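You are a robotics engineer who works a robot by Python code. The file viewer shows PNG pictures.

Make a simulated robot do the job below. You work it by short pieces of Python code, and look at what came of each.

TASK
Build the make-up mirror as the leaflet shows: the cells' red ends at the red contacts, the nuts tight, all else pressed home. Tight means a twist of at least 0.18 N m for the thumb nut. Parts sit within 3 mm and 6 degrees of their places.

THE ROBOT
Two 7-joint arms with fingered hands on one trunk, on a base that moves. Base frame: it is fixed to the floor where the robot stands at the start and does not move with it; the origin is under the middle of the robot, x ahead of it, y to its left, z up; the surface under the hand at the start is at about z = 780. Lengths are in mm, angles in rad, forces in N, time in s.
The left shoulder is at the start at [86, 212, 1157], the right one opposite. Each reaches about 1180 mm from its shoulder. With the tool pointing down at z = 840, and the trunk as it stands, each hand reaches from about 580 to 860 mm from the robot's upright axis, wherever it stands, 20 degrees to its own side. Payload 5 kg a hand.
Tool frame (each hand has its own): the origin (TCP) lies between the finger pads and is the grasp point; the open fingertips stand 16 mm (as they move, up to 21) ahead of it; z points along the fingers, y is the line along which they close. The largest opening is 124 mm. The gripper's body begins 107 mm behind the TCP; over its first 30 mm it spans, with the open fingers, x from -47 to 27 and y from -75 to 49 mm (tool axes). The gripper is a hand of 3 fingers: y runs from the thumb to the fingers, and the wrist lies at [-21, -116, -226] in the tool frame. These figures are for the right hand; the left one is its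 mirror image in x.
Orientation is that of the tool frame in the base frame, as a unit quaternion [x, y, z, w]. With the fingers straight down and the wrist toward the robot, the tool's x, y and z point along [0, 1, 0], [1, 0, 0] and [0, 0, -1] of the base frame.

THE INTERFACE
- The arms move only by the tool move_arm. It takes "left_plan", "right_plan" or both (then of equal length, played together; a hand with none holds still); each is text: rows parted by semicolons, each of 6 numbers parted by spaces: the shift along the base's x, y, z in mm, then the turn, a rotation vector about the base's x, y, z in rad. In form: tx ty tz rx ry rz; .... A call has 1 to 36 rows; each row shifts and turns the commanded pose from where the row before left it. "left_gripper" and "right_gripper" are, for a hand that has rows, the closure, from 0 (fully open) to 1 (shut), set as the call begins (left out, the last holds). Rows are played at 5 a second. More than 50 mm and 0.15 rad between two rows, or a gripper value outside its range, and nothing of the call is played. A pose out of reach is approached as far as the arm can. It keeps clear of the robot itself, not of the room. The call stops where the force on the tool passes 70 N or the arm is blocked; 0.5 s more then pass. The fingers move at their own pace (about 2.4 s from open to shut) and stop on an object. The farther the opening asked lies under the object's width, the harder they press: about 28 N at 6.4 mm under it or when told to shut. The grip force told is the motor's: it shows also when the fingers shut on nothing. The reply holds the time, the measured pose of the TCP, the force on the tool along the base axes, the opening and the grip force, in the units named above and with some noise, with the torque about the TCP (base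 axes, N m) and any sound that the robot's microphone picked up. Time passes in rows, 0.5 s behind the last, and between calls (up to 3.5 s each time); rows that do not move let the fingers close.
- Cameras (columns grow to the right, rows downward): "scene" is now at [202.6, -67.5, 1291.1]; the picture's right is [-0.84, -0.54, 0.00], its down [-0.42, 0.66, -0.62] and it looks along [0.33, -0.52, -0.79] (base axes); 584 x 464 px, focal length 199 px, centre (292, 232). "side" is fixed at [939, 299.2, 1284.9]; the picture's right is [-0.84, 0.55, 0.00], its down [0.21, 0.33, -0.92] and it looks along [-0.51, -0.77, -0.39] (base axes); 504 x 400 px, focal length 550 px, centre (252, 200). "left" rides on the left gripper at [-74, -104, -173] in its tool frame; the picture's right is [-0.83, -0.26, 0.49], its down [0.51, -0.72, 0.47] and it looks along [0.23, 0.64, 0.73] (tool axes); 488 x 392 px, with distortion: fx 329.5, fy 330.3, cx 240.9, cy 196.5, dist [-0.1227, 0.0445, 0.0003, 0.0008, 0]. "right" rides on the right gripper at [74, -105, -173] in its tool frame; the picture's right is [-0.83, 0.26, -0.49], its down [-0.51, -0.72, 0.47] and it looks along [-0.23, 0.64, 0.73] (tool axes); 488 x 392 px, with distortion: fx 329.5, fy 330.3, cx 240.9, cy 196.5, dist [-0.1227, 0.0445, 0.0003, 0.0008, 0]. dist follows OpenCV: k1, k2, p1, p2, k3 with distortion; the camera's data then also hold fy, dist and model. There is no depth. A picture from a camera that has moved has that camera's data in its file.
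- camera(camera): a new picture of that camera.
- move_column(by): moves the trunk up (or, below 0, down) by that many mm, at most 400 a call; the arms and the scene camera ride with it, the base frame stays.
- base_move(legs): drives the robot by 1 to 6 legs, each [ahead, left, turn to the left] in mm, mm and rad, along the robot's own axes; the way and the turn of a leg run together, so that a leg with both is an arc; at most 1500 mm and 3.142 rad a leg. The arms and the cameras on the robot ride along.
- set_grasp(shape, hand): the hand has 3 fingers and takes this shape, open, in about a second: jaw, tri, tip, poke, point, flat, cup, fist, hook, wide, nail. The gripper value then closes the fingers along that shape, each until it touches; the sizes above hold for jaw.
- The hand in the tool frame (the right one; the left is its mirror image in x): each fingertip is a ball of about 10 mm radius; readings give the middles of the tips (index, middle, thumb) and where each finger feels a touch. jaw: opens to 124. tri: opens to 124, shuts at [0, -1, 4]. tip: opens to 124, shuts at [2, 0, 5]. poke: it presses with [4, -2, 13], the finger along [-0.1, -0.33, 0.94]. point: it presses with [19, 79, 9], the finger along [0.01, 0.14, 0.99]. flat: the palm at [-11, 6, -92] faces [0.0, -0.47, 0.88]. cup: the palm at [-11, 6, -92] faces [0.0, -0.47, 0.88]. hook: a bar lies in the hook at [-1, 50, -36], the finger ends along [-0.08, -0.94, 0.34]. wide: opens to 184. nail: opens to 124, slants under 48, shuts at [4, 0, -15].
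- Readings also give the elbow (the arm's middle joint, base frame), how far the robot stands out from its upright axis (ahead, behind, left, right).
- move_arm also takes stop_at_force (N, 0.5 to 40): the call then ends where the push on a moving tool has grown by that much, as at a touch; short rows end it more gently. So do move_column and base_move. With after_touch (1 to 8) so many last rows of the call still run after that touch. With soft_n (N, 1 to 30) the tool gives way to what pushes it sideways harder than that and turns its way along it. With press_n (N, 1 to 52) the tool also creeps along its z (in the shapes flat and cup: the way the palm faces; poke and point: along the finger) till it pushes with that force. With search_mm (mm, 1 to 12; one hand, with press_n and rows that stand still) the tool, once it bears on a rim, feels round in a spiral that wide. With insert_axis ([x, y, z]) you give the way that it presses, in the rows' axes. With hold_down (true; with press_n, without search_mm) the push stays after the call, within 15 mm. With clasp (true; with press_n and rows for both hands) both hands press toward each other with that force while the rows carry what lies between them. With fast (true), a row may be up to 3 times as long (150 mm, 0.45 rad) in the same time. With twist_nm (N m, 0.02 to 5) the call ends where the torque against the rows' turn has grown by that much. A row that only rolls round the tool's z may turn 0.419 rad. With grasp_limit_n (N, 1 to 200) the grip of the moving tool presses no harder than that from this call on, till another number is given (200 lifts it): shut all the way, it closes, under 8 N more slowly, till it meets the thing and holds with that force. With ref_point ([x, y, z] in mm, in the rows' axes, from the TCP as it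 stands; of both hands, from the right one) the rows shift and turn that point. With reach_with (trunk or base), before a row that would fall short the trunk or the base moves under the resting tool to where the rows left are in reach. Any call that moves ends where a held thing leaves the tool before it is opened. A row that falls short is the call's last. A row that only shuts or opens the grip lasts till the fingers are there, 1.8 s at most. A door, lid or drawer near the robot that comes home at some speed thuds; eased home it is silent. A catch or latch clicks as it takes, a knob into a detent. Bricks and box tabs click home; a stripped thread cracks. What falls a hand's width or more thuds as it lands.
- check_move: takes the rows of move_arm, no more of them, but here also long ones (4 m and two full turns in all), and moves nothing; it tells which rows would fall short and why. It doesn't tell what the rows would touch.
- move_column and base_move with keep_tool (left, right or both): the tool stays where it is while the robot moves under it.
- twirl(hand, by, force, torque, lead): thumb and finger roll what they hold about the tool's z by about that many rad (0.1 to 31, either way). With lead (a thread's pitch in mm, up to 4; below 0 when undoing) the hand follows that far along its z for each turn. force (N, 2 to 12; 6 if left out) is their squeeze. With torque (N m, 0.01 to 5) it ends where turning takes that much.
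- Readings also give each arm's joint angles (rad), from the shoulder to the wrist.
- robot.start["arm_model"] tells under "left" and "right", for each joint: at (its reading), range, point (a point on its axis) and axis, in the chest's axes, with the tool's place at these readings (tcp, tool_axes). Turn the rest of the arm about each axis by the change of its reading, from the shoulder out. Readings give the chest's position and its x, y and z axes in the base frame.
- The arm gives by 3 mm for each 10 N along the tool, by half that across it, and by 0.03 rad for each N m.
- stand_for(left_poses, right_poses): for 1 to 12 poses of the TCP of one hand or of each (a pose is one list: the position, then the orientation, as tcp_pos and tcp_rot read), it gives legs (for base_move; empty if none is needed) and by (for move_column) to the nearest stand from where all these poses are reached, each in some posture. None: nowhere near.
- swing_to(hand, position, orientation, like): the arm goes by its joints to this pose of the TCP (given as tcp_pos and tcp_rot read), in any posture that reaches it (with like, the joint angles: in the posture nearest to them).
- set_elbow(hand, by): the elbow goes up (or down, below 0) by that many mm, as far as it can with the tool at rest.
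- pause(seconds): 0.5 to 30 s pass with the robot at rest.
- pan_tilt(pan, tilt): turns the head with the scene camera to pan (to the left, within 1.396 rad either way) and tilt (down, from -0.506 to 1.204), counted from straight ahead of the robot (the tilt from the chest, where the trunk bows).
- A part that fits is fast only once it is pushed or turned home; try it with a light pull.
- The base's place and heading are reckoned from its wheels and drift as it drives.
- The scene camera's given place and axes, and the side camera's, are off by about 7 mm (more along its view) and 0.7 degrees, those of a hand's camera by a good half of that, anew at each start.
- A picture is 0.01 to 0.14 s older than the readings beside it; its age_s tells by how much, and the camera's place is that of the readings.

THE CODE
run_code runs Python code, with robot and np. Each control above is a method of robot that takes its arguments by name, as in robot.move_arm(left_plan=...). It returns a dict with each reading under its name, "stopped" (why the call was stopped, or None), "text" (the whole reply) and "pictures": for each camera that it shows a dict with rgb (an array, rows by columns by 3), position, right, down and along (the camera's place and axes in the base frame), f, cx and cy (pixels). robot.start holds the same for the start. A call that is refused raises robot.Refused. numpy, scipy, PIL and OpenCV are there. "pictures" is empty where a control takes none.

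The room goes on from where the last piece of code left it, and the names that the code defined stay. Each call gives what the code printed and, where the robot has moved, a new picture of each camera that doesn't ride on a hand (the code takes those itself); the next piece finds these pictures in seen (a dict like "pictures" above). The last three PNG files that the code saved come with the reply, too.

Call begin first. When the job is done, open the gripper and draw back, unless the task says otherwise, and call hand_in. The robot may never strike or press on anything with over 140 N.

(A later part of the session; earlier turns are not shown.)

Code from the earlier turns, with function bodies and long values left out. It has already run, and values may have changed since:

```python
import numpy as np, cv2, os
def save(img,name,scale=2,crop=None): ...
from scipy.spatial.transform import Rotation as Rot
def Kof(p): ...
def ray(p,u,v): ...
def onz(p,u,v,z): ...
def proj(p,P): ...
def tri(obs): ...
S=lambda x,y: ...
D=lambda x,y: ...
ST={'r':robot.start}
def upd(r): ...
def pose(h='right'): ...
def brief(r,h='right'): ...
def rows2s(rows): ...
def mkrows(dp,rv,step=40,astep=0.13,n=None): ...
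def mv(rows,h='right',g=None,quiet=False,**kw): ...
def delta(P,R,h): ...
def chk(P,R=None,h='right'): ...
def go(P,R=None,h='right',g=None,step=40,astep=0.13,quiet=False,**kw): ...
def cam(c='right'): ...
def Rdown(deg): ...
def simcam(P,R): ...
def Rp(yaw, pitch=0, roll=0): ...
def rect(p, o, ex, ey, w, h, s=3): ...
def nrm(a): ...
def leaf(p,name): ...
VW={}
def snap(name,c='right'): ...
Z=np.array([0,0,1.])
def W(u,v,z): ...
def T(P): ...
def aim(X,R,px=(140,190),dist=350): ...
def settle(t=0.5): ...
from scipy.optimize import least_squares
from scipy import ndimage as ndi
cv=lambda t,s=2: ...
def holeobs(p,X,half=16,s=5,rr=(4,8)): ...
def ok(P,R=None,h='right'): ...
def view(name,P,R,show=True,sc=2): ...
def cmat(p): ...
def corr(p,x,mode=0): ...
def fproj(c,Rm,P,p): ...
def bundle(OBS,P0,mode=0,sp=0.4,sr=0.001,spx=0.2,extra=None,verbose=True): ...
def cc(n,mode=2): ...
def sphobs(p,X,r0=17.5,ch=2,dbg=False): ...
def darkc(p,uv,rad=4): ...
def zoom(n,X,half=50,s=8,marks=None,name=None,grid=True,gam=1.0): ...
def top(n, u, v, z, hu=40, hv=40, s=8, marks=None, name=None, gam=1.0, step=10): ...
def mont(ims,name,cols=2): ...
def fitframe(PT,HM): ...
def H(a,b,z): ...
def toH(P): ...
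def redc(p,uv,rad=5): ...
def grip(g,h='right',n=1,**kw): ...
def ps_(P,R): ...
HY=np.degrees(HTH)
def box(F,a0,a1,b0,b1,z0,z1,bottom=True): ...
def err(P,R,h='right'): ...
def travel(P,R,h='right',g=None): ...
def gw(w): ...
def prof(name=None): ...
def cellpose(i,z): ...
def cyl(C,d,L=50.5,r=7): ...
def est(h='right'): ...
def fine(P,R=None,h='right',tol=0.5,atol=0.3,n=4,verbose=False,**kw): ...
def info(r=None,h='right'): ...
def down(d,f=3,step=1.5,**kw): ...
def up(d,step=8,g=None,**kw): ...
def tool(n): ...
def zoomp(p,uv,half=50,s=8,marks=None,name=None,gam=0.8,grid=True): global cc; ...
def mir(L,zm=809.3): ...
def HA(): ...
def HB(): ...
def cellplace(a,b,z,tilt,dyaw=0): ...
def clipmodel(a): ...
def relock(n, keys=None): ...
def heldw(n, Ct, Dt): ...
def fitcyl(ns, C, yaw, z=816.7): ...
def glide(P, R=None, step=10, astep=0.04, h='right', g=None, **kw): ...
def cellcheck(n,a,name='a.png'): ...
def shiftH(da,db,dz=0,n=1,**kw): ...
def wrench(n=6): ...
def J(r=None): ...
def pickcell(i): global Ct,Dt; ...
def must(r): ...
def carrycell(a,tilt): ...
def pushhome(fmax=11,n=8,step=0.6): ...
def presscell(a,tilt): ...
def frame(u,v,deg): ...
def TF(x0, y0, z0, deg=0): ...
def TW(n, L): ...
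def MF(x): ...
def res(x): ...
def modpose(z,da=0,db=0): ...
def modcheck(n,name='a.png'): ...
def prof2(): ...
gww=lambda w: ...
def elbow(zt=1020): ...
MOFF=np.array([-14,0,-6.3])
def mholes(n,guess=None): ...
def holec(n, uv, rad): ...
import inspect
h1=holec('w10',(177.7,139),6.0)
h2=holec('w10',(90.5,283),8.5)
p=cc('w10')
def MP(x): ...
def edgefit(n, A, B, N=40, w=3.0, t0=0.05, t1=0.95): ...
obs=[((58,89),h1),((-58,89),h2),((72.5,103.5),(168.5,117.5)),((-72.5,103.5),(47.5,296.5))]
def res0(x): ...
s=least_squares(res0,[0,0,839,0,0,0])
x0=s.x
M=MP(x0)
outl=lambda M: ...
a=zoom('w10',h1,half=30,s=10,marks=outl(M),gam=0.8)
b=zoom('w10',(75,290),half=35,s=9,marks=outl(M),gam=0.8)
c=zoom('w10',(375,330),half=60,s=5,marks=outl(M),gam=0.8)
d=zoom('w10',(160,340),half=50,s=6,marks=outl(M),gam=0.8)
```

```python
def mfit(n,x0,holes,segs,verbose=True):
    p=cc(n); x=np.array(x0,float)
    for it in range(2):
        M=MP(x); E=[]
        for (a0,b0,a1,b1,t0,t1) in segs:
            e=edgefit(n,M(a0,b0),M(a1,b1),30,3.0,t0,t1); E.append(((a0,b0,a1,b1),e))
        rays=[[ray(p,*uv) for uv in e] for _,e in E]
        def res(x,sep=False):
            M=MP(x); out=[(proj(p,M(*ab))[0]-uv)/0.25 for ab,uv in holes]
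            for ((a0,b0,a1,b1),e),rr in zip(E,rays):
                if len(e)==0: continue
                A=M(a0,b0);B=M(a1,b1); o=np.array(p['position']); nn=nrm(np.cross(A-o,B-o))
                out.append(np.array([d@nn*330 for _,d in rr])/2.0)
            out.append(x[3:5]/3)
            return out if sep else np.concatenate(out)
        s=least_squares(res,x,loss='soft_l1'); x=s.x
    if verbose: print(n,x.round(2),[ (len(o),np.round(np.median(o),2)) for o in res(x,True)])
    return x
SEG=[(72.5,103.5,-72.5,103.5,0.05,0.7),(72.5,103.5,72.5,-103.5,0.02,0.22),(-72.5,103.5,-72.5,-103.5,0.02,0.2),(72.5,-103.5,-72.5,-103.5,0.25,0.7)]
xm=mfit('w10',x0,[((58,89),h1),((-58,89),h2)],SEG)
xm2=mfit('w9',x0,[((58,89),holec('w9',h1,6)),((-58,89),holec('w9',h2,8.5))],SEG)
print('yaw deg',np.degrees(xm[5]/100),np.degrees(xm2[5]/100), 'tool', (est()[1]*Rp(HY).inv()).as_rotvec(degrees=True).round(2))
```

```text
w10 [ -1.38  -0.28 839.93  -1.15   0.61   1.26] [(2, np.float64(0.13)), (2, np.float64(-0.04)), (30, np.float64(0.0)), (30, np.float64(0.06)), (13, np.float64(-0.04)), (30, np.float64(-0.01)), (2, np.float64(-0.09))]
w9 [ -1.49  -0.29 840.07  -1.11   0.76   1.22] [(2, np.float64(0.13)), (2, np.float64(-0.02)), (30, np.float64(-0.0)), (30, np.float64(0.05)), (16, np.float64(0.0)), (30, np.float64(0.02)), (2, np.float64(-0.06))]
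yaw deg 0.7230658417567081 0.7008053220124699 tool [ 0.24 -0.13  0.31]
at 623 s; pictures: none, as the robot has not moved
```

```python
def mcorr(x,dz=0,kt=1.0,n=4,**kw):
    C=H(*x[:3]); dR=Rot.from_euler('z',HY,degrees=True).apply(-np.array(x[3:6])*1e-2*np.array([kt,kt,1])); t=pose()[0]
    dp=H(0,0,x[2]+dz)-C; dp=dp+np.cross(dR,t-C)
    r=mv([list(dp/n)+list(dR/n)]*n+[[0]*6]*2,quiet=True,**kw); info(r); return r
xa=(xm+xm2+x0)/3
mcorr(xa,-7,kt=0.8)
def mmeas(n,xg):
    settle(); snap(n); relock(n); p=cc(n); M=MP(xg)
    hs=[((58,89),holec(n,proj(p,M(58,89))[0],6.0)),((-58,89),holec(n,proj(p,M(-58,89))[0],8.5))]
    x=mfit(n,xg,hs,SEG); M=MP(x)
    st=[cyl(H(a,b,817.2),Z,14.6,2.5)[0] for a in (58,-58) for b in (89,)]
    mont([zoom(n,hs[0][1],half=25,s=12,marks=outl(M)+st,gam=0.8),zoom(n,hs[1][1],half=25,s=12,marks=outl(M)+st,gam=0.8)],'z2.png')
    return x
xm=mmeas('w11',np.array([0,0,833,0,0,0.]))
```

```text
t 624.2 T [ 517.7 -456.   829. ] H [ 2.1 15.1] F [-0.33, -0.21, -2.81] M [0.06, -0.02, -0.02] w 141.5 gf 18.3 touch [[8.7, 71.0, -4.8], [-15.3, 72.2, -1.4], [-1.8, -74.9, -5.0]] | 
relock w11 ['L1', 'L2', 'L3'] shift [-0.11 -0.38  0.38] rot mrad [ 0.1  0.  -0.9] rms 0.15
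w11 [ -0.72   0.05 834.48   0.29   1.73   0.58] [(2, np.float64(-0.17)), (2, np.float64(0.3)), (30, np.float64(0.04)), (30, np.float64(-0.11)), (25, np.float64(0.5)), (30, np.float64(0.04)), (2, np.float64(0.34))]
at 625 s; pictures: scene, side, z2.png
```

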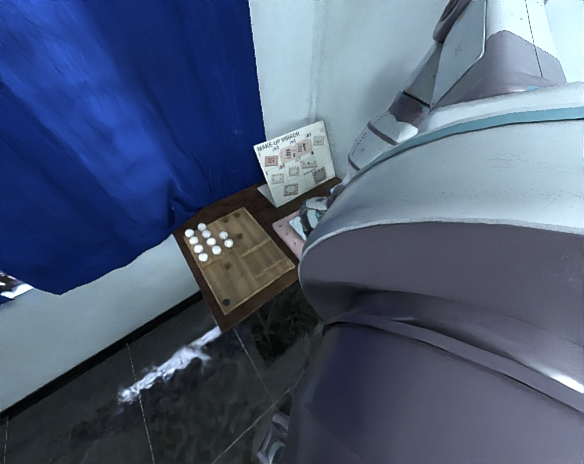

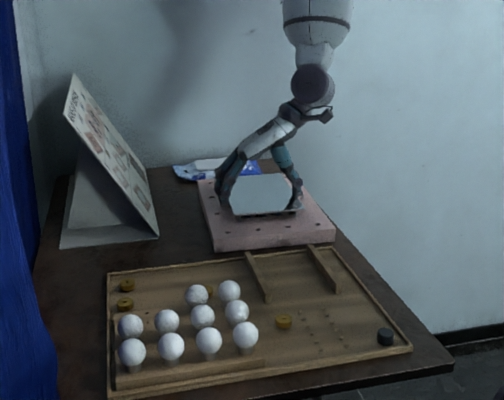

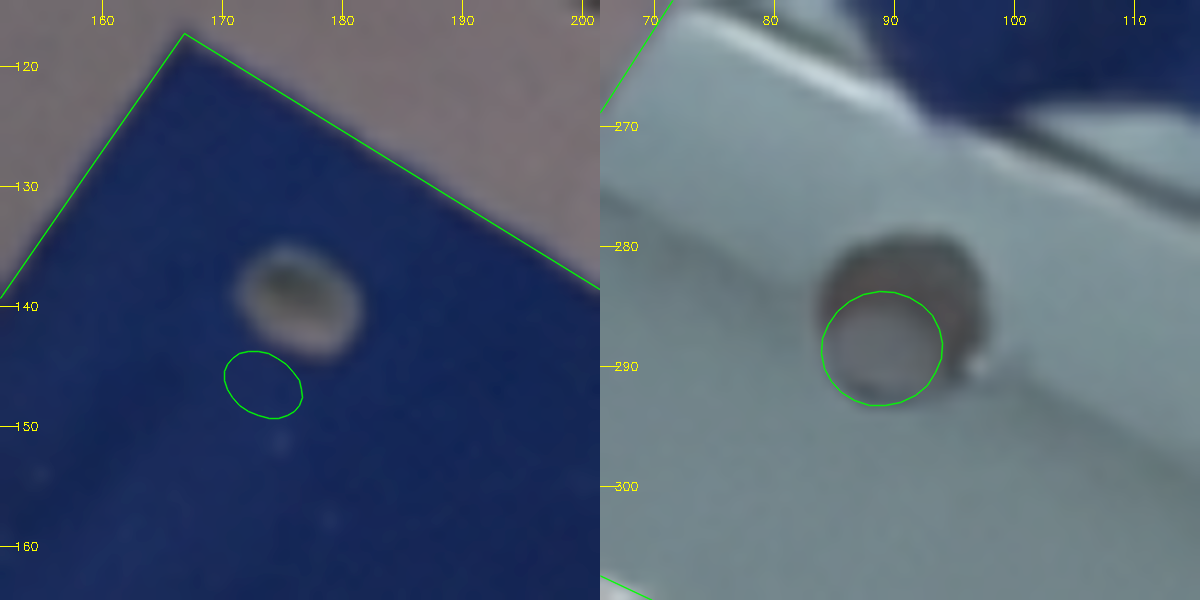

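```python
for k in range(3):
    n='w12_%d'%k; x=mmeas(n,xm); info(); print(holec(n,(176.5,139.5),6).round(2),holec(n,(90.7,286),8.5).round(2))
p=cam('side'); zoomp(p,(265,195),half=60,s=8,name='z1.png')
save(VW[n]['rgb'],'w.png',2)
```

```text
relock w12_0 ['L1', 'L2', 'L3'] shift [-0.07 -0.4   0.36] rot mrad [ 0.1  0.  -0.9] rms 0.15
w12_0 [ -0.86   0.35 834.68   0.04   1.6   -0.13] [(2, np.float64(0.06)), (2, np.float64(1.1)), (30, np.float64(-0.04)), (30, np.float64(-0.06)), (25, np.float64(0.52)), (30, np.float64(0.1)), (2, np.float64(0.27))]
t 625.2 T [ 517.6 -456.2  829. ] H [ 2. 15.] F [-0.31, 0.11, -2.61] M [0.05, -0.01, -0.01] w 141.1 gf 17.8 touch [[8.7, 71.2, -4.6], [-14.7, 71.3, -0.8], [-0.5, -75.2, -4.9]] | 
[176.99 139.45] [ 90.37 283.02]
relock w12_1 ['L1', 'L2', 'L3'] shift [-0.01 -0.37  0.3 ] rot mrad [ 0.1  0.  -0.7] rms 0.14
w12_1 [ -0.8    0.41 834.61  -0.03   1.56  -0.21] [(2, np.float64(0.07)), (2, np.float64(0.81)), (30, np.float64(-0.04)), (30, np.float64(-0.04)), (22, np.float64(0.54)), (30, np.float64(0.1)), (2, np.float64(0.26))]
t 625.7 T [ 517.6 -456.2  829. ] H [ 2. 15.] F [0.16, 0.2, -3.01] M [0.04, -0.03, 0.01] w 141.1 gf 18.1 touch [[8.9, 70.6, -4.9], [-14.6, 71.5, -1.3], [-0.1, -75.0, -4.4]] | 
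[177.04 139.41] [ 90.24 282.99]
relock w12_2 ['L1', 'L2', 'L3'] shift [-0.06 -0.39  0.38] rot mrad [ 0.1  0.1 -1. ] rms 0.18
w12_2 [ -0.84   0.44 834.56  -0.16   1.11  -0.24] [(2, np.float64(0.07)), (2, np.float64(0.24)), (30, np.float64(-0.01)), (30, np.float64(-0.05)), (23, np.float64(0.4)), (30, np.float64(0.08)), (2, np.float64(0.16))]
t 626.2 T [ 517.6 -456.2  829. ] H [ 2. 15.] F [0.15, -0.42, -2.64] M [0.02, -0.01, -0.02] w 141.1 gf 17.7 touch [[8.9, 70.6, -4.3], [-14.7, 70.3, -0.6], [0.1, -74.6, -4.5]] | 
[177.02 139.33] [ 89.99 283.56]
at 626 s; pictures: scene, side, z2.png, z1.png, w.png
```

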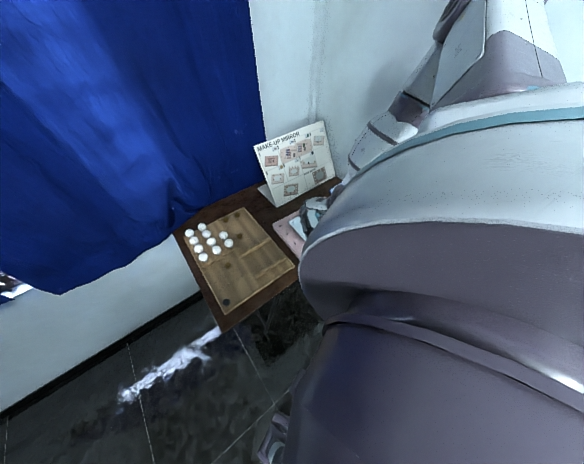

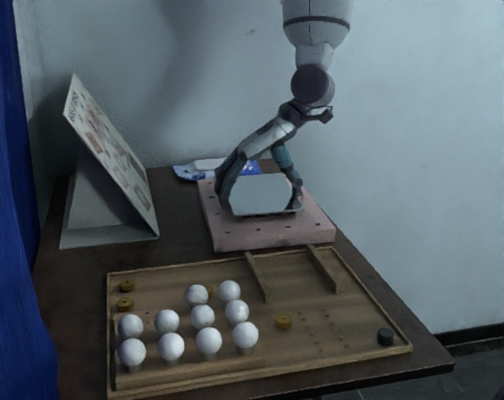

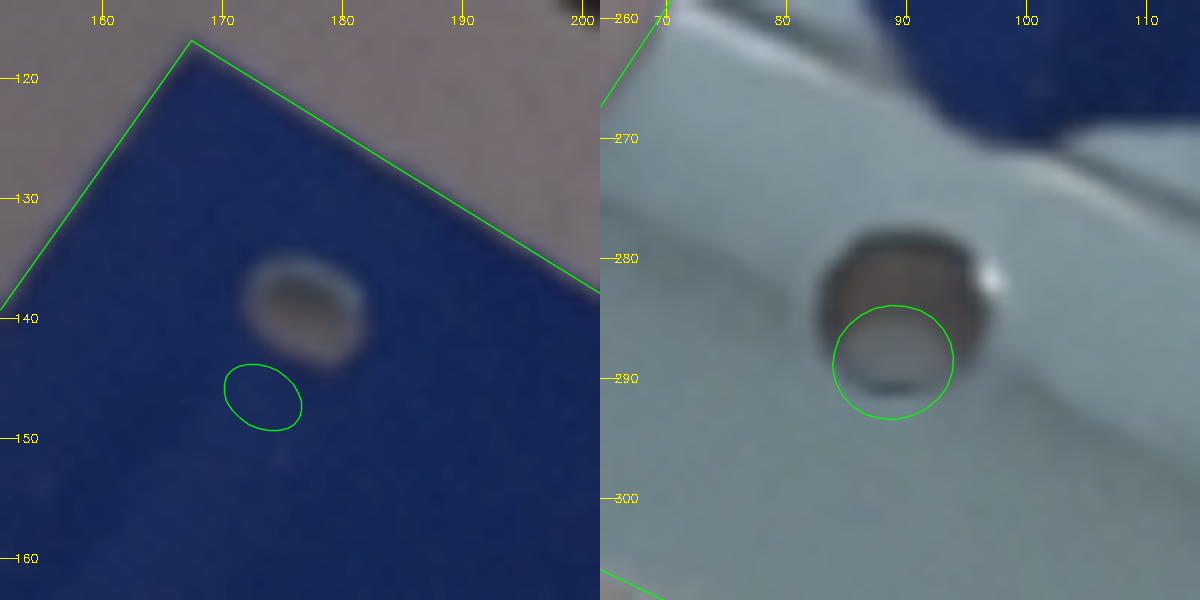

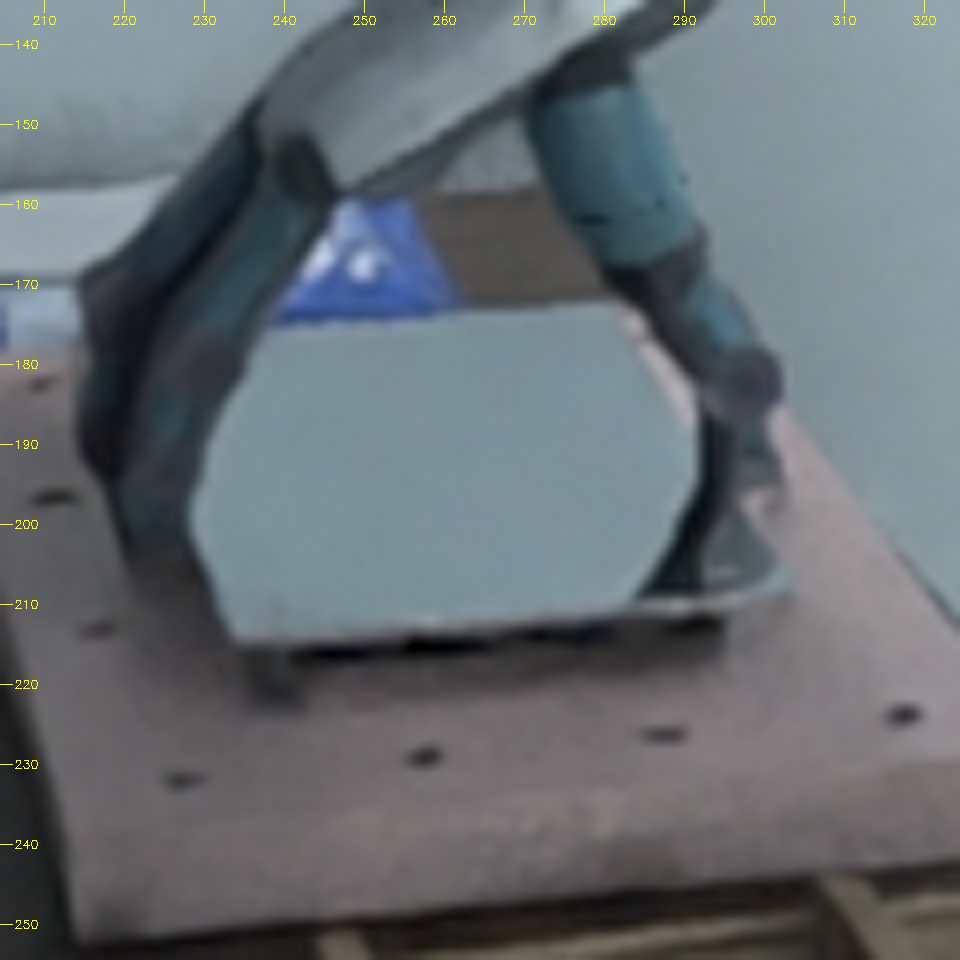

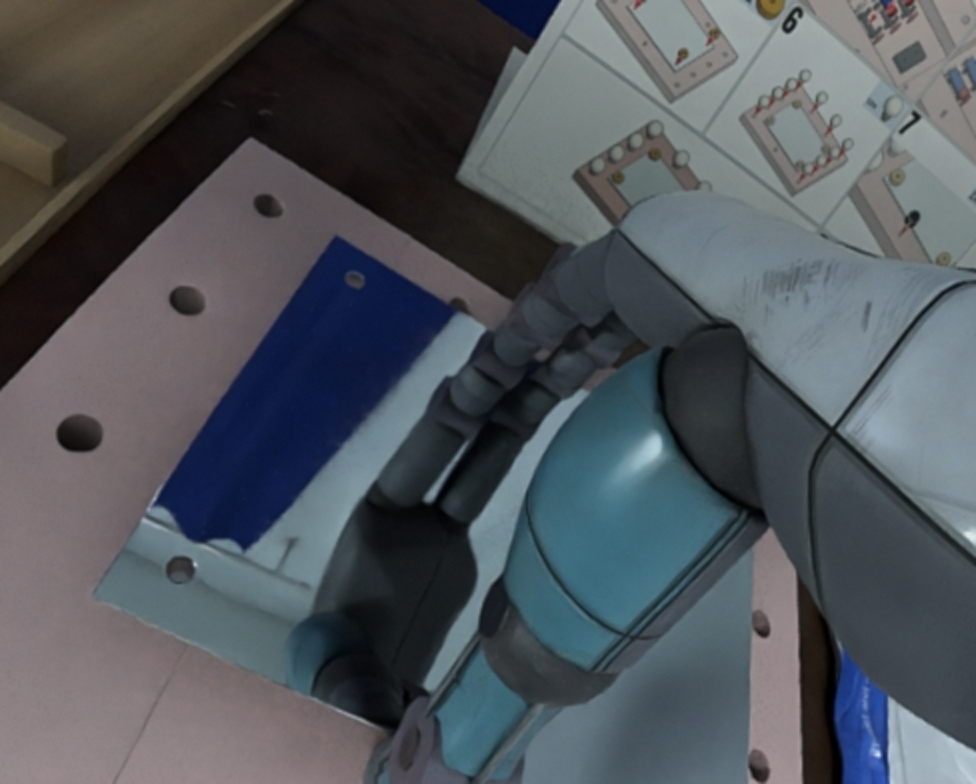

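```python
r=shiftH(0.5,-0.3,-5,n=5,stop_at_force=3.0); info(r)
xm=mmeas('w13',np.array([-0.3,0.2,829.5,0,1,0.])); info()
```

```text
t 628.0 T [ 518.1 -456.9  825.4] H [ 2.5 14.2] F [-2.2, 0.4, -2.8] M [0.03, 0.0, 0.18] w 142.9 gf 18.0 touch [[8.8, 71.0, -5.2], [-15.0, 71.8, -2.2], [0.8, -74.6, -4.9]] | 
relock w13 ['L1', 'L2', 'L3', 'R2'] shift [-0.7   0.28 -0.65] rot mrad [ 0.1 -0.1 -0. ] rms 0.15
w13 [  0.7    0.47 829.87   1.26   1.26  -1.26] [(2, np.float64(0.02)), (2, np.float64(0.07)), (30, np.float64(0.0)), (30, np.float64(0.05)), (21, np.float64(0.23)), (30, np.float64(-0.0)), (2, np.float64(0.42))]
t 628.5 T [ 518.6 -457.   825.4] H [ 3.  14.2] F [-0.42, -0.19, -2.99] M [0.05, 0.0, -0.01] w 143.0 gf 17.8 touch [[7.3, 71.7, -6.8], [-14.3, 71.1, -1.3], [0.6, -74.6, -4.2]] |
at 628 s; pictures: scene, side, z2.png
```

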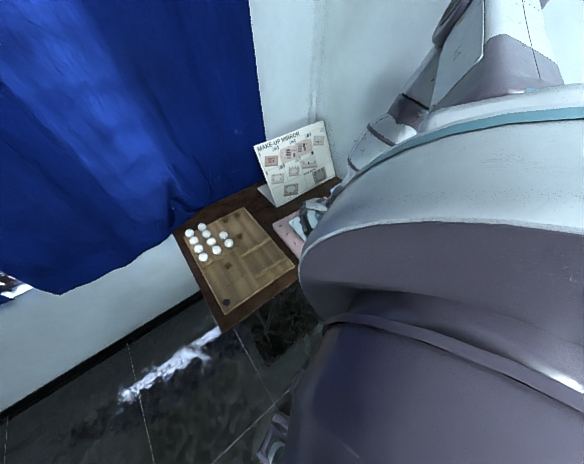

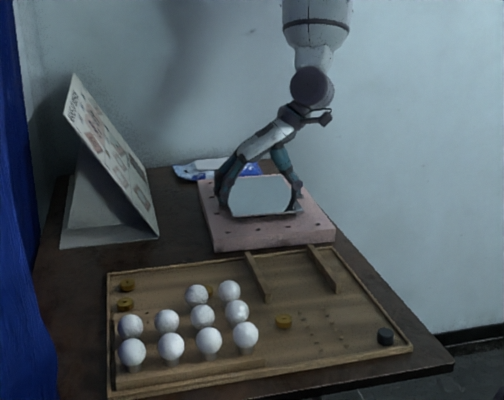

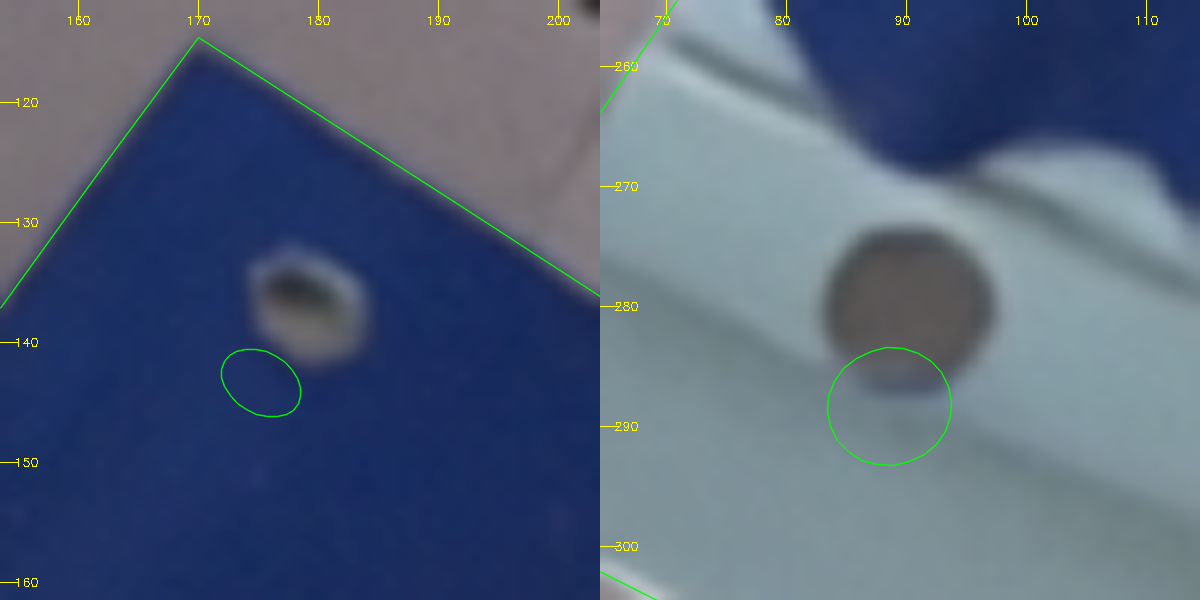

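```python
for k in range(5):
    n='w14_%d'%k; settle(); snap(n); r=ST['r']
    a=holec(n,(178,138),6.5); b=holec(n,(90.3,281.5),9.5)
    print(a.round(2),b.round(2),r['right_opening'] if 'right_opening' in r else '', end=' '); info()
print(r['text'])
xm=mmeas('w14',xm)
save(VW['w14']['rgb'],'w.png',2)
```

```text
[178.67 137.78] [ 91.33 279.7 ]  t 629.0 T [ 518.4 -457.   825.4] H [ 2.8 14.2] F [-0.02, -0.15, -2.86] M [0.03, -0.06, -0.01] w 143.0 gf 18.5 touch [[10.6, 71.1, -6.1], [-15.4, 70.0, -2.0], [0.8, -74.3, -5.8]] | 
[178.88 137.23] [ 91.23 280.11]  t 629.5 T [ 518.4 -457.   825.3] H [ 2.8 14.2] F [-0.1, 0.12, -3.15] M [0.05, 0.0, -0.06] w 143.0 gf 18.4 touch [[9.6, 70.5, -6.1], [-14.7, 71.0, -1.9], [1.0, -74.2, -5.6]] | 
[178.8  136.95] [ 91.04 280.25]  t 630.0 T [ 518.4 -457.   825.3] H [ 2.8 14.2] F [-0.06, -0.75, -2.56] M [0.03, -0.02, 0.0] w 143.0 gf 17.9 touch [[8.8, 71.1, -5.2], [-14.6, 71.1, -2.5], [1.2, -74.6, -5.1]] | 
[178.58 137.67] [ 92.47 280.19]  t 630.5 T [ 518.4 -457.   825.3] H [ 2.8 14.2] F [0.33, 0.29, -3.0] M [0.04, -0.01, 0.01] w 142.9 gf 17.9 touch [[9.1, 71.3, -6.1], [-15.4, 70.9, -1.9], [-0.7, -75.1, -4.8]] | 
[178.48 137.61] [ 92.05 282.53]  t 631.0 T [ 518.4 -457.   825.3] H [ 2.8 14.2] F [-0.43, 0.16, -2.53] M [0.03, -0.03, -0.02] w 142.9 gf 17.8 touch [[9.1, 70.3, -5.9], [-15.2, 71.0, -2.0], [0.4, -74.6, -5.4]] | 
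clock: 631.0
left_tcp_pos: [447.9, 331.9, 1279.1]
left_tcp_rot: [0.708, 0.706, -0.001, -0.001]
left_ft_force: [0.8, 0.3, 0.1]
left_mean force: [-0.07, 0.16, 0.07]
left_moment: [0.02, -0.02, -0.01]
left_grip_width: 123.6
left_grip_force: 0.0
left_shape: jaw
left_fingertips: [[-8.9, 70.8, 4.2], [15.2, 72.0, 5.2], [0.0, -71.4, 1.8]]
left_joint angles: [1.312, 1.517, -0.663, 2.475, 1.388, -1.489, 0.939]
left_elbow: [76.9, 685.8, 1362.9]
right_tcp_pos: [330.8, -606.7, 825.3]
right_tcp_rot: [0.832, 0.555, 0.006, -0.003]
right_ft_force: [1.0, -0.7, -2.8]
right_mean force: [-0.43, 0.16, -2.53]
right_moment: [0.03, -0.03, -0.02]
right_grip_width: 142.9
right_grip_force: 17.8
right_shape: wide
right_fingertips: [[8.8, 78.2, -0.4], [-15.1, 77.8, 1.4], [0.1, -82.0, -3.3]]
right_touch: [[9.1, 70.3, -5.9], [-15.2, 71.0, -2.0], [0.4, -74.6, -5.4]]
right_joint angles: [-0.209, 1.888, -0.806, 2.096, 2.752, 0.616, -0.639]
right_elbow: [93.5, -674.4, 1467.2]
trunk travel left (down, up): [-540.0, 23.0]
robot x, y, heading: [-1.8, 1.9, -0.001]
stands out: [543.0, 260.0, 770.0, 756.0]
chest position: [1.4, 0.2, 1365.7]
chest axes: [[0.9799, 0.0, -0.1994], [0.0, 1.0, 0.0002], [0.1994, -0.0002, 0.9799]]
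head pan, tilt: [-1.0, 0.906]
relock w14 ['L1', 'L2', 'L3', 'R2'] shift [-0.67  0.27 -0.69] rot mrad [-0.1 -0.1  0.3] rms 0.19
w14 [  1.36   0.02 829.05   1.58   1.17   0.15] [(2, np.float64(-0.22)), (2, np.float64(-0.05)), (30, np.float64(0.13)), (30, np.float64(-0.03)), (19, np.float64(0.09)), (30, np.float64(-0.02)), (2, np.float64(0.46))]
at 632 s; pictures: scene, side, z2.png, w.png
```

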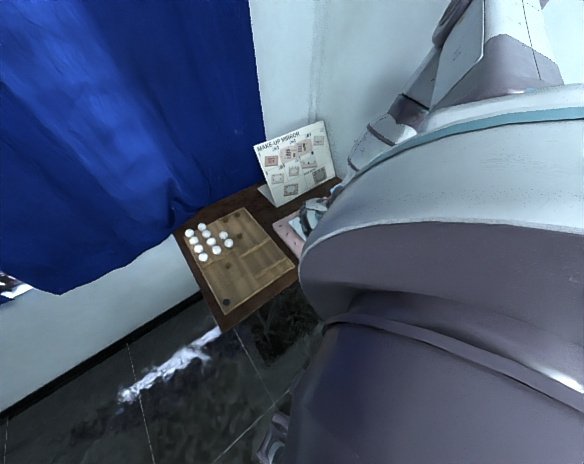

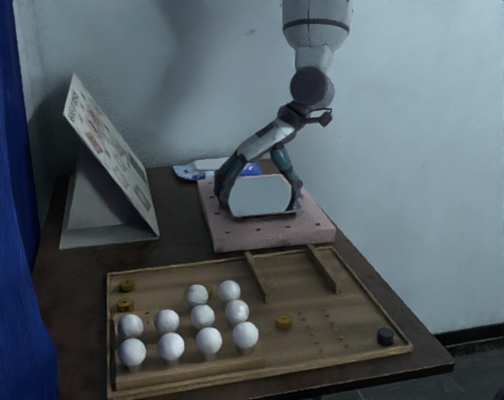

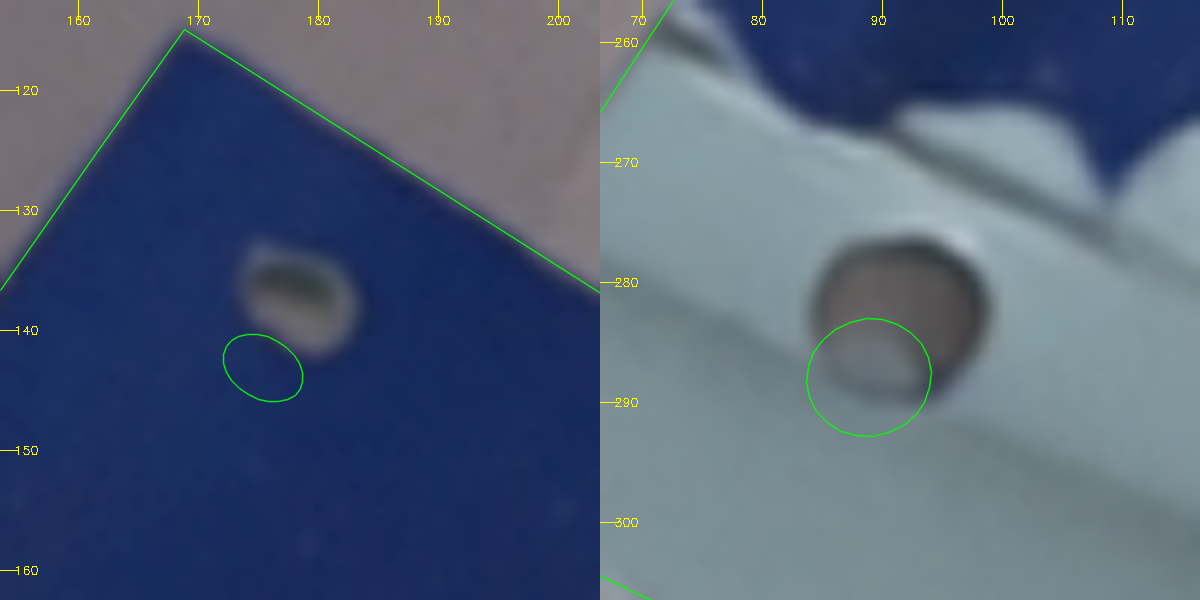

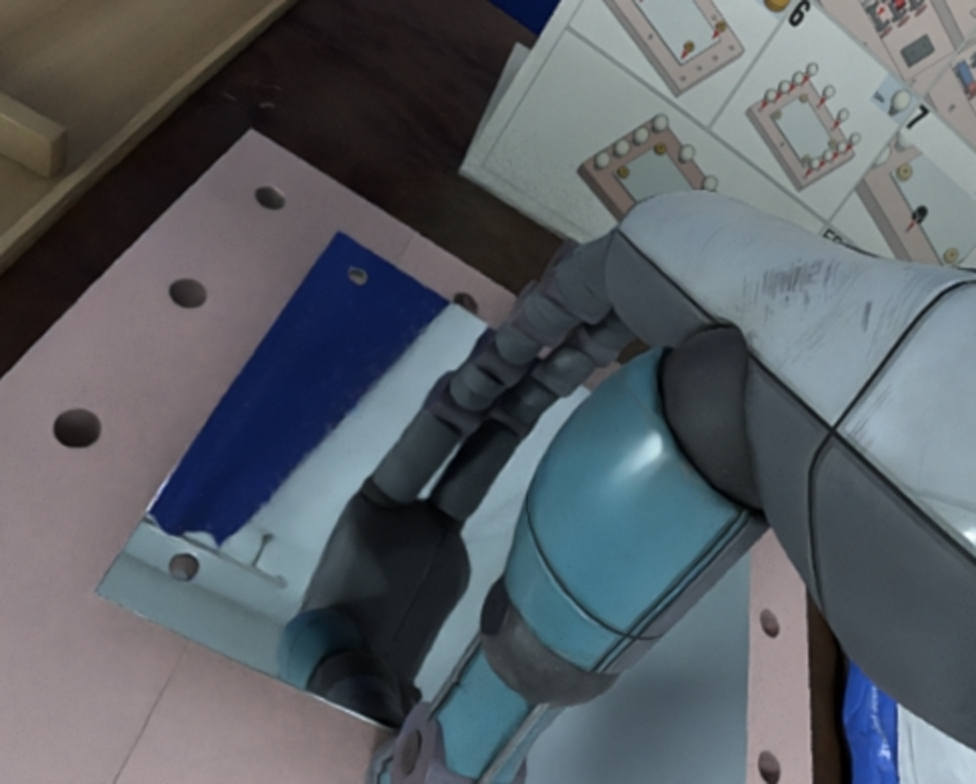

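```python
r=shiftH(-1.0,0,-1.5,n=2,stop_at_force=4.0); info(r)
xm=mmeas('w15',np.array([0.3,0.2,828,1,1,0.])); info()
if not r['stopped']:
    r=down(3,f=4,step=0.75)
    xm=mmeas('w16',np.array([0.3,0.2,825.5,1,1,0.])); info()
```

```text
t 632.3 T [ 516.  -457.   822.2] H [ 0.4 14.1] F [0.7, -0.3, -3.0] M [0.01, -0.09, 0.03] w 142.5 gf 18.3 touch [[8.8, 70.3, -6.1], [-15.6, 72.6, 0.5], [0.2, -74.9, -5.1]] | 
relock w15 ['L1', 'L2', 'L3', 'R1', 'R2', 'B1'] shift [0.39 0.4  0.49] rot mrad [ 0.3  0.  -0.1] rms 0.14
w15 [ -0.17   0.41 827.08   0.75  -0.33   0.37] [(2, np.float64(0.3)), (2, np.float64(-0.04)), (30, np.float64(-0.04)), (30, np.float64(0.12)), (14, np.float64(-0.1)), (30, np.float64(0.03)), (2, np.float64(0.07))]
t 632.8 T [ 515.9 -456.9  822.1] H [ 0.3 14.2] F [0.15, 0.24, -2.14] M [0.0, -0.08, 0.02] w 142.2 gf 18.1 touch [[9.2, 71.4, -6.1], [-16.2, 71.8, 0.7], [-0.5, -74.6, -5.3]] | 
t 634.1 T [ 516.1 -456.7  821.8] H [ 0.5 14.4] F [0.4, -0.1, -2.2] M [0.0, -0.1, 0.0] w 142.3 gf 17.9 touch [[9.5, 71.1, -5.8], [-16.1, 73.6, 0.2], [-0.1, -75.0, -5.2]] | stopped in row 4 (right hand): the force on the tool changed by as much as was asked; the commanded pose now lies on the row's line, as far along as the tool got
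relock w16 ['L1', 'L2', 'L3', 'R1', 'R2', 'B1'] shift [0.39 0.37 0.46] rot mrad [ 0.2  0.5 -0.3] rms 0.18
w16 [ -0.12   0.66 827.33   0.29  -0.15   0.47] [(2, np.float64(0.53)), (2, np.float64(0.1)), (30, np.float64(-0.16)), (30, np.float64(0.12)), (23, np.float64(0.32)), (30, np.float64(0.02)), (2, np.float64(0.02))]
t 634.6 T [ 516.1 -456.7  821.8] H [ 0.5 14.4] F [-0.17, -0.34, -1.68] M [-0.05, -0.09, 0.0] w 142.3 gf 18.2 touch [[8.9, 70.4, -5.0], [-15.6, 73.5, -0.1], [0.3, -74.7, -4.7]] |
at 635 s; pictures: scene, side, z2.png
```

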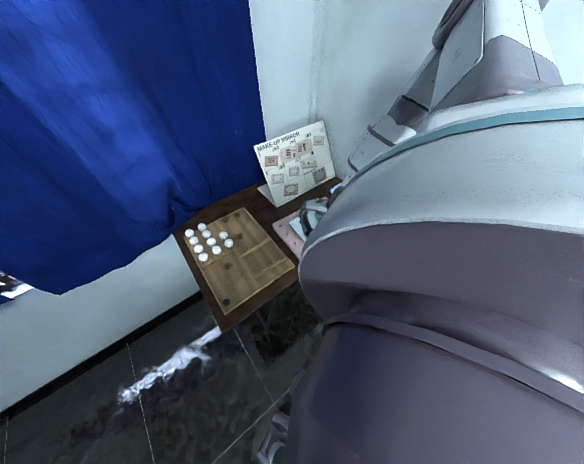

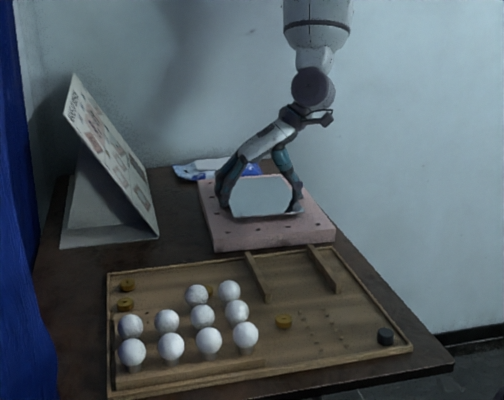

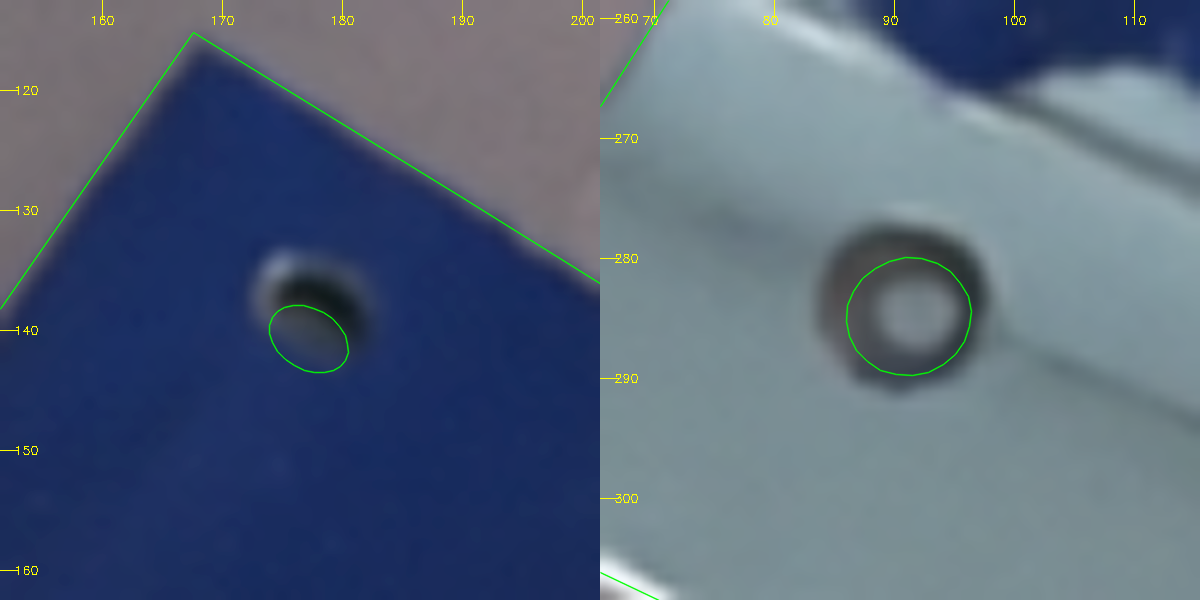

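```python
def turnabout(C,rv,dp=np.zeros(3),n=4,**kw):
    t=pose()[0]; d=np.cross(rv,t-C)+dp
    r=mv([list(d/n)+list(np.array(rv)/n)]*n+[[0]*6]*2,quiet=True,**kw); info(r); return r
r=turnabout(H(78,0,825),-0.014*HB(),n=4,stop_at_force=7)
xm=mmeas('w17',np.array([0,0.4,826,0.3,-1.5,0.])); info()
if not r['stopped']:
    r=turnabout(H(78,0,825),-0.012*HB(),n=4,stop_at_force=7)
    xm=mmeas('w18',np.array([0,0.4,825,0.3,-2.5,0.])); info()
p=cam('side'); zoomp(p,(265,195),half=60,s=8,name='z1.png');
```

```text
t 636.0 T [ 516.6 -456.2  821. ] H [ 1.  14.9] F [0.99, 0.15, -0.93] M [-0.03, -0.15, 0.13] w 142.9 gf 17.6 touch [[9.2, 71.4, -6.2], [-15.5, 74.3, 1.4], [0.8, -74.7, -5.0]] | 
relock w17 ['L1', 'L2', 'L3', 'R2', 'B1'] shift [-0.38 -0.4   0.04] rot mrad [ 0.1  0.1 -0.4] rms 0.15
w17 [ -0.76   0.64 826.65  -0.17  -0.77   0.36] [(2, np.float64(0.24)), (2, np.float64(0.04)), (30, np.float64(-0.09)), (30, np.float64(0.07)), (21, np.float64(0.14)), (30, np.float64(-0.03)), (2, np.float64(-0.16))]
t 636.5 T [ 516.6 -456.3  821. ] H [ 1.  14.8] F [1.06, 0.31, -1.37] M [-0.09, -0.12, 0.11] w 142.9 gf 17.6 touch [[9.5, 71.2, -6.1], [-16.5, 73.6, 1.0], [1.1, -74.6, -4.9]] | 
t 637.8 T [ 517.1 -457.9  820.4] H [ 1.5 13.3] F [-0.05, -0.62, -0.66] M [-0.06, -0.16, -0.05] w 143.1 gf 18.1 touch [[9.2, 71.4, -5.3], [-16.2, 74.3, 1.2], [0.7, -75.0, -5.0]] | 
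relock w18 ['L1', 'L2', 'L3', 'R2', 'B1'] shift [-0.56  0.16  0.22] rot mrad [ 0.2  0.3 -0.8] rms 0.17
w18 [ -1.38   1.05 826.38   0.57  -1.     0.24] [(2, np.float64(0.34)), (2, np.float64(0.26)), (30, np.float64(-0.16)), (30, np.float64(0.05)), (26, np.float64(0.25)), (30, np.float64(0.07)), (2, np.float64(-0.07))]
t 638.3 T [ 516.9 -456.5  820.5] H [ 1.3 14.6] F [0.07, -0.56, -1.67] M [-0.01, -0.05, 0.03] w 143.2 gf 17.7 touch [[8.6, 70.7, -6.5], [-14.6, 72.0, -1.0], [-0.3, -75.2, -5.4]] |
at 638 s; pictures: scene, side, z2.png, z1.png
```

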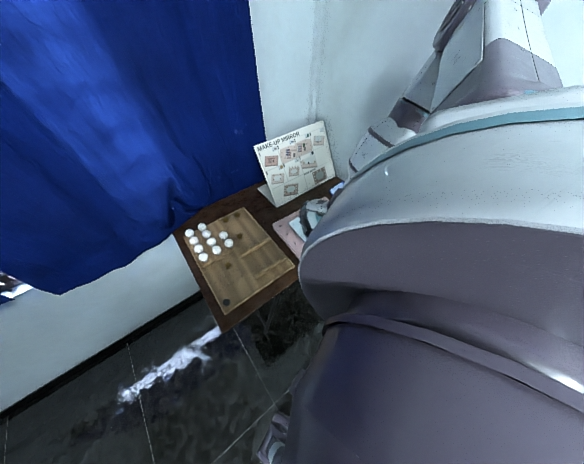

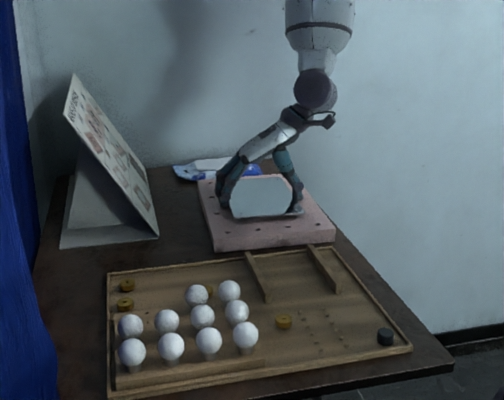

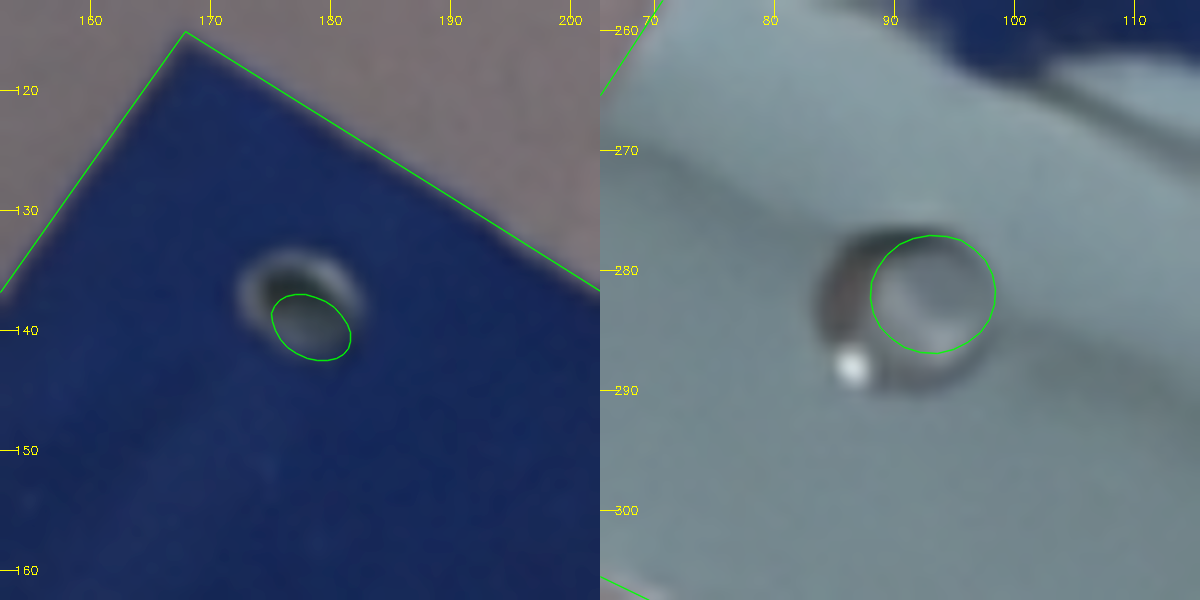

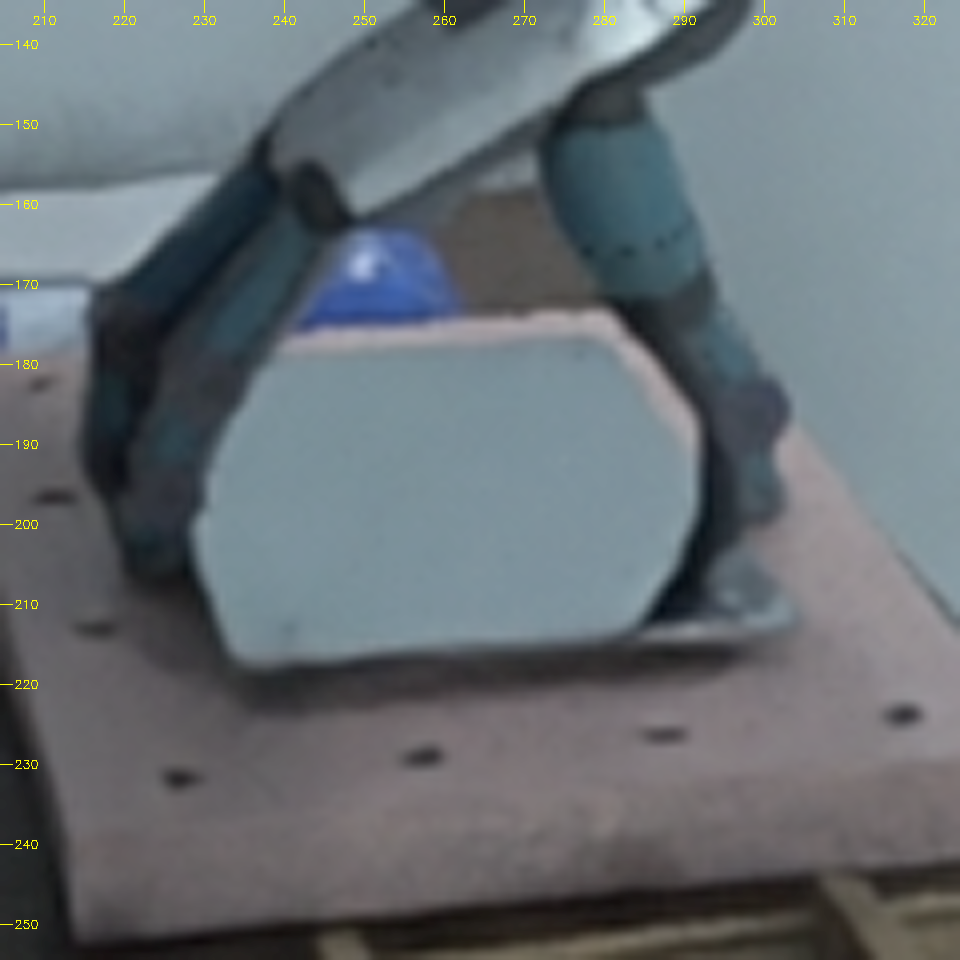

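```python
r=turnabout(H(78,0,825),-0.008*HB(),dp=0.9*HA()-0.7*HB()-0.4*Z,n=4,stop_at_force=8)
xm=mmeas('w19',np.array([-0.4,0.4,825.5,0.3,-1.5,0.])); info()
print(ST['r']['right_fingertips'], (est()[1]*Rp(HY).inv()).as_rotvec(degrees=True).round(2))
```

```text
t 639.7 T [ 517.9 -457.8  819.6] H [ 2.3 13.4] F [-0.7, 0.44, -0.14] M [-0.04, -0.14, 0.01] w 143.2 gf 17.5 touch [[8.1, 70.6, -6.3], [-16.4, 74.3, 1.9], [-0.4, -74.8, -4.6]] | 
relock w19 ['L1', 'L2', 'L3', 'R2'] shift [-0.43  0.4   0.2 ] rot mrad [-0.3 -0.2  0.6] rms 0.14
w19 [ -0.17   0.16 825.46   0.89  -1.8    0.05] [(2, np.float64(0.03)), (2, np.float64(0.19)), (30, np.float64(-0.06)), (30, np.float64(-0.08)), (23, np.float64(0.29)), (29, np.float64(0.09)), (2, np.float64(-0.15))]
t 640.2 T [ 517.8 -457.8  819.6] H [ 2.2 13.3] F [-0.65, -0.04, -0.71] M [-0.1, -0.1, -0.05] w 143.2 gf 18.1 touch [[9.6, 70.7, -6.9], [-16.0, 73.5, 1.9], [0.0, -74.3, -4.7]] | 
[[8.8, 78.2, -0.4], [-14.7, 78.0, -0.6], [-0.3, -81.7, -3.7]] [-0.11 -2.16 -0.51]
at 640 s; pictures: scene, side, z2.png
```

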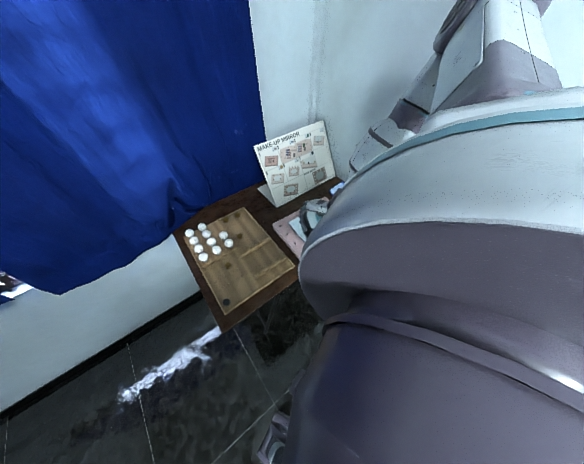

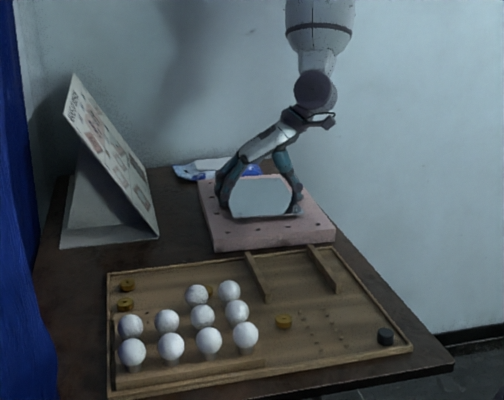

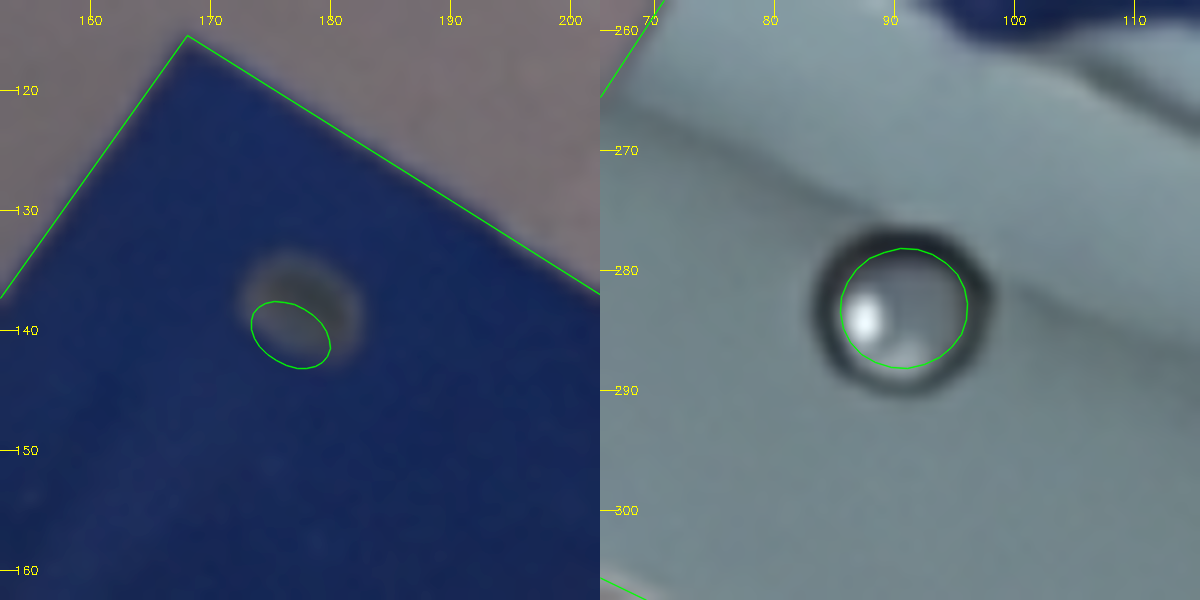

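```python
r=grip(gww(156),n=3); info(r)
r=settle(); info(r)
snap('w20'); relock('w20'); M=MP(np.array([0,0,812.7,0,0,0.]))
st=[cyl(H(a,b,817.2),Z,14.6,2.5)[0] for a in (58,-58) for b in (89,-89)]
zoom('w20',(244,196),half=196,s=3,marks=outl(M)+st,name='z1.png',grid=False,gam=0.8)
p=cam('side'); zoomp(p,(265,195),half=60,s=8,name='z2.png');
```

```text
t 641.8 T [ 519.  -457.9  818.5] H [ 3.4 13.3] F [-0.36, -0.14, 0.47] M [0.01, 0.02, 0.02] w 156.9 gf 0.0 touch None | 
t 642.3 T [ 519.  -457.8  818.5] H [ 3.4 13.4] F [0.16, 0.28, 0.43] M [0.01, 0.05, 0.03] w 156.9 gf 0.1 touch None | 
relock w20 ['L1', 'L2', 'L3', 'R2'] shift [-1.03 -0.05  0.38] rot mrad [-0.4 -0.1  0.5] rms 0.14
at 642 s; pictures: scene, side, z1.png, z2.png
```

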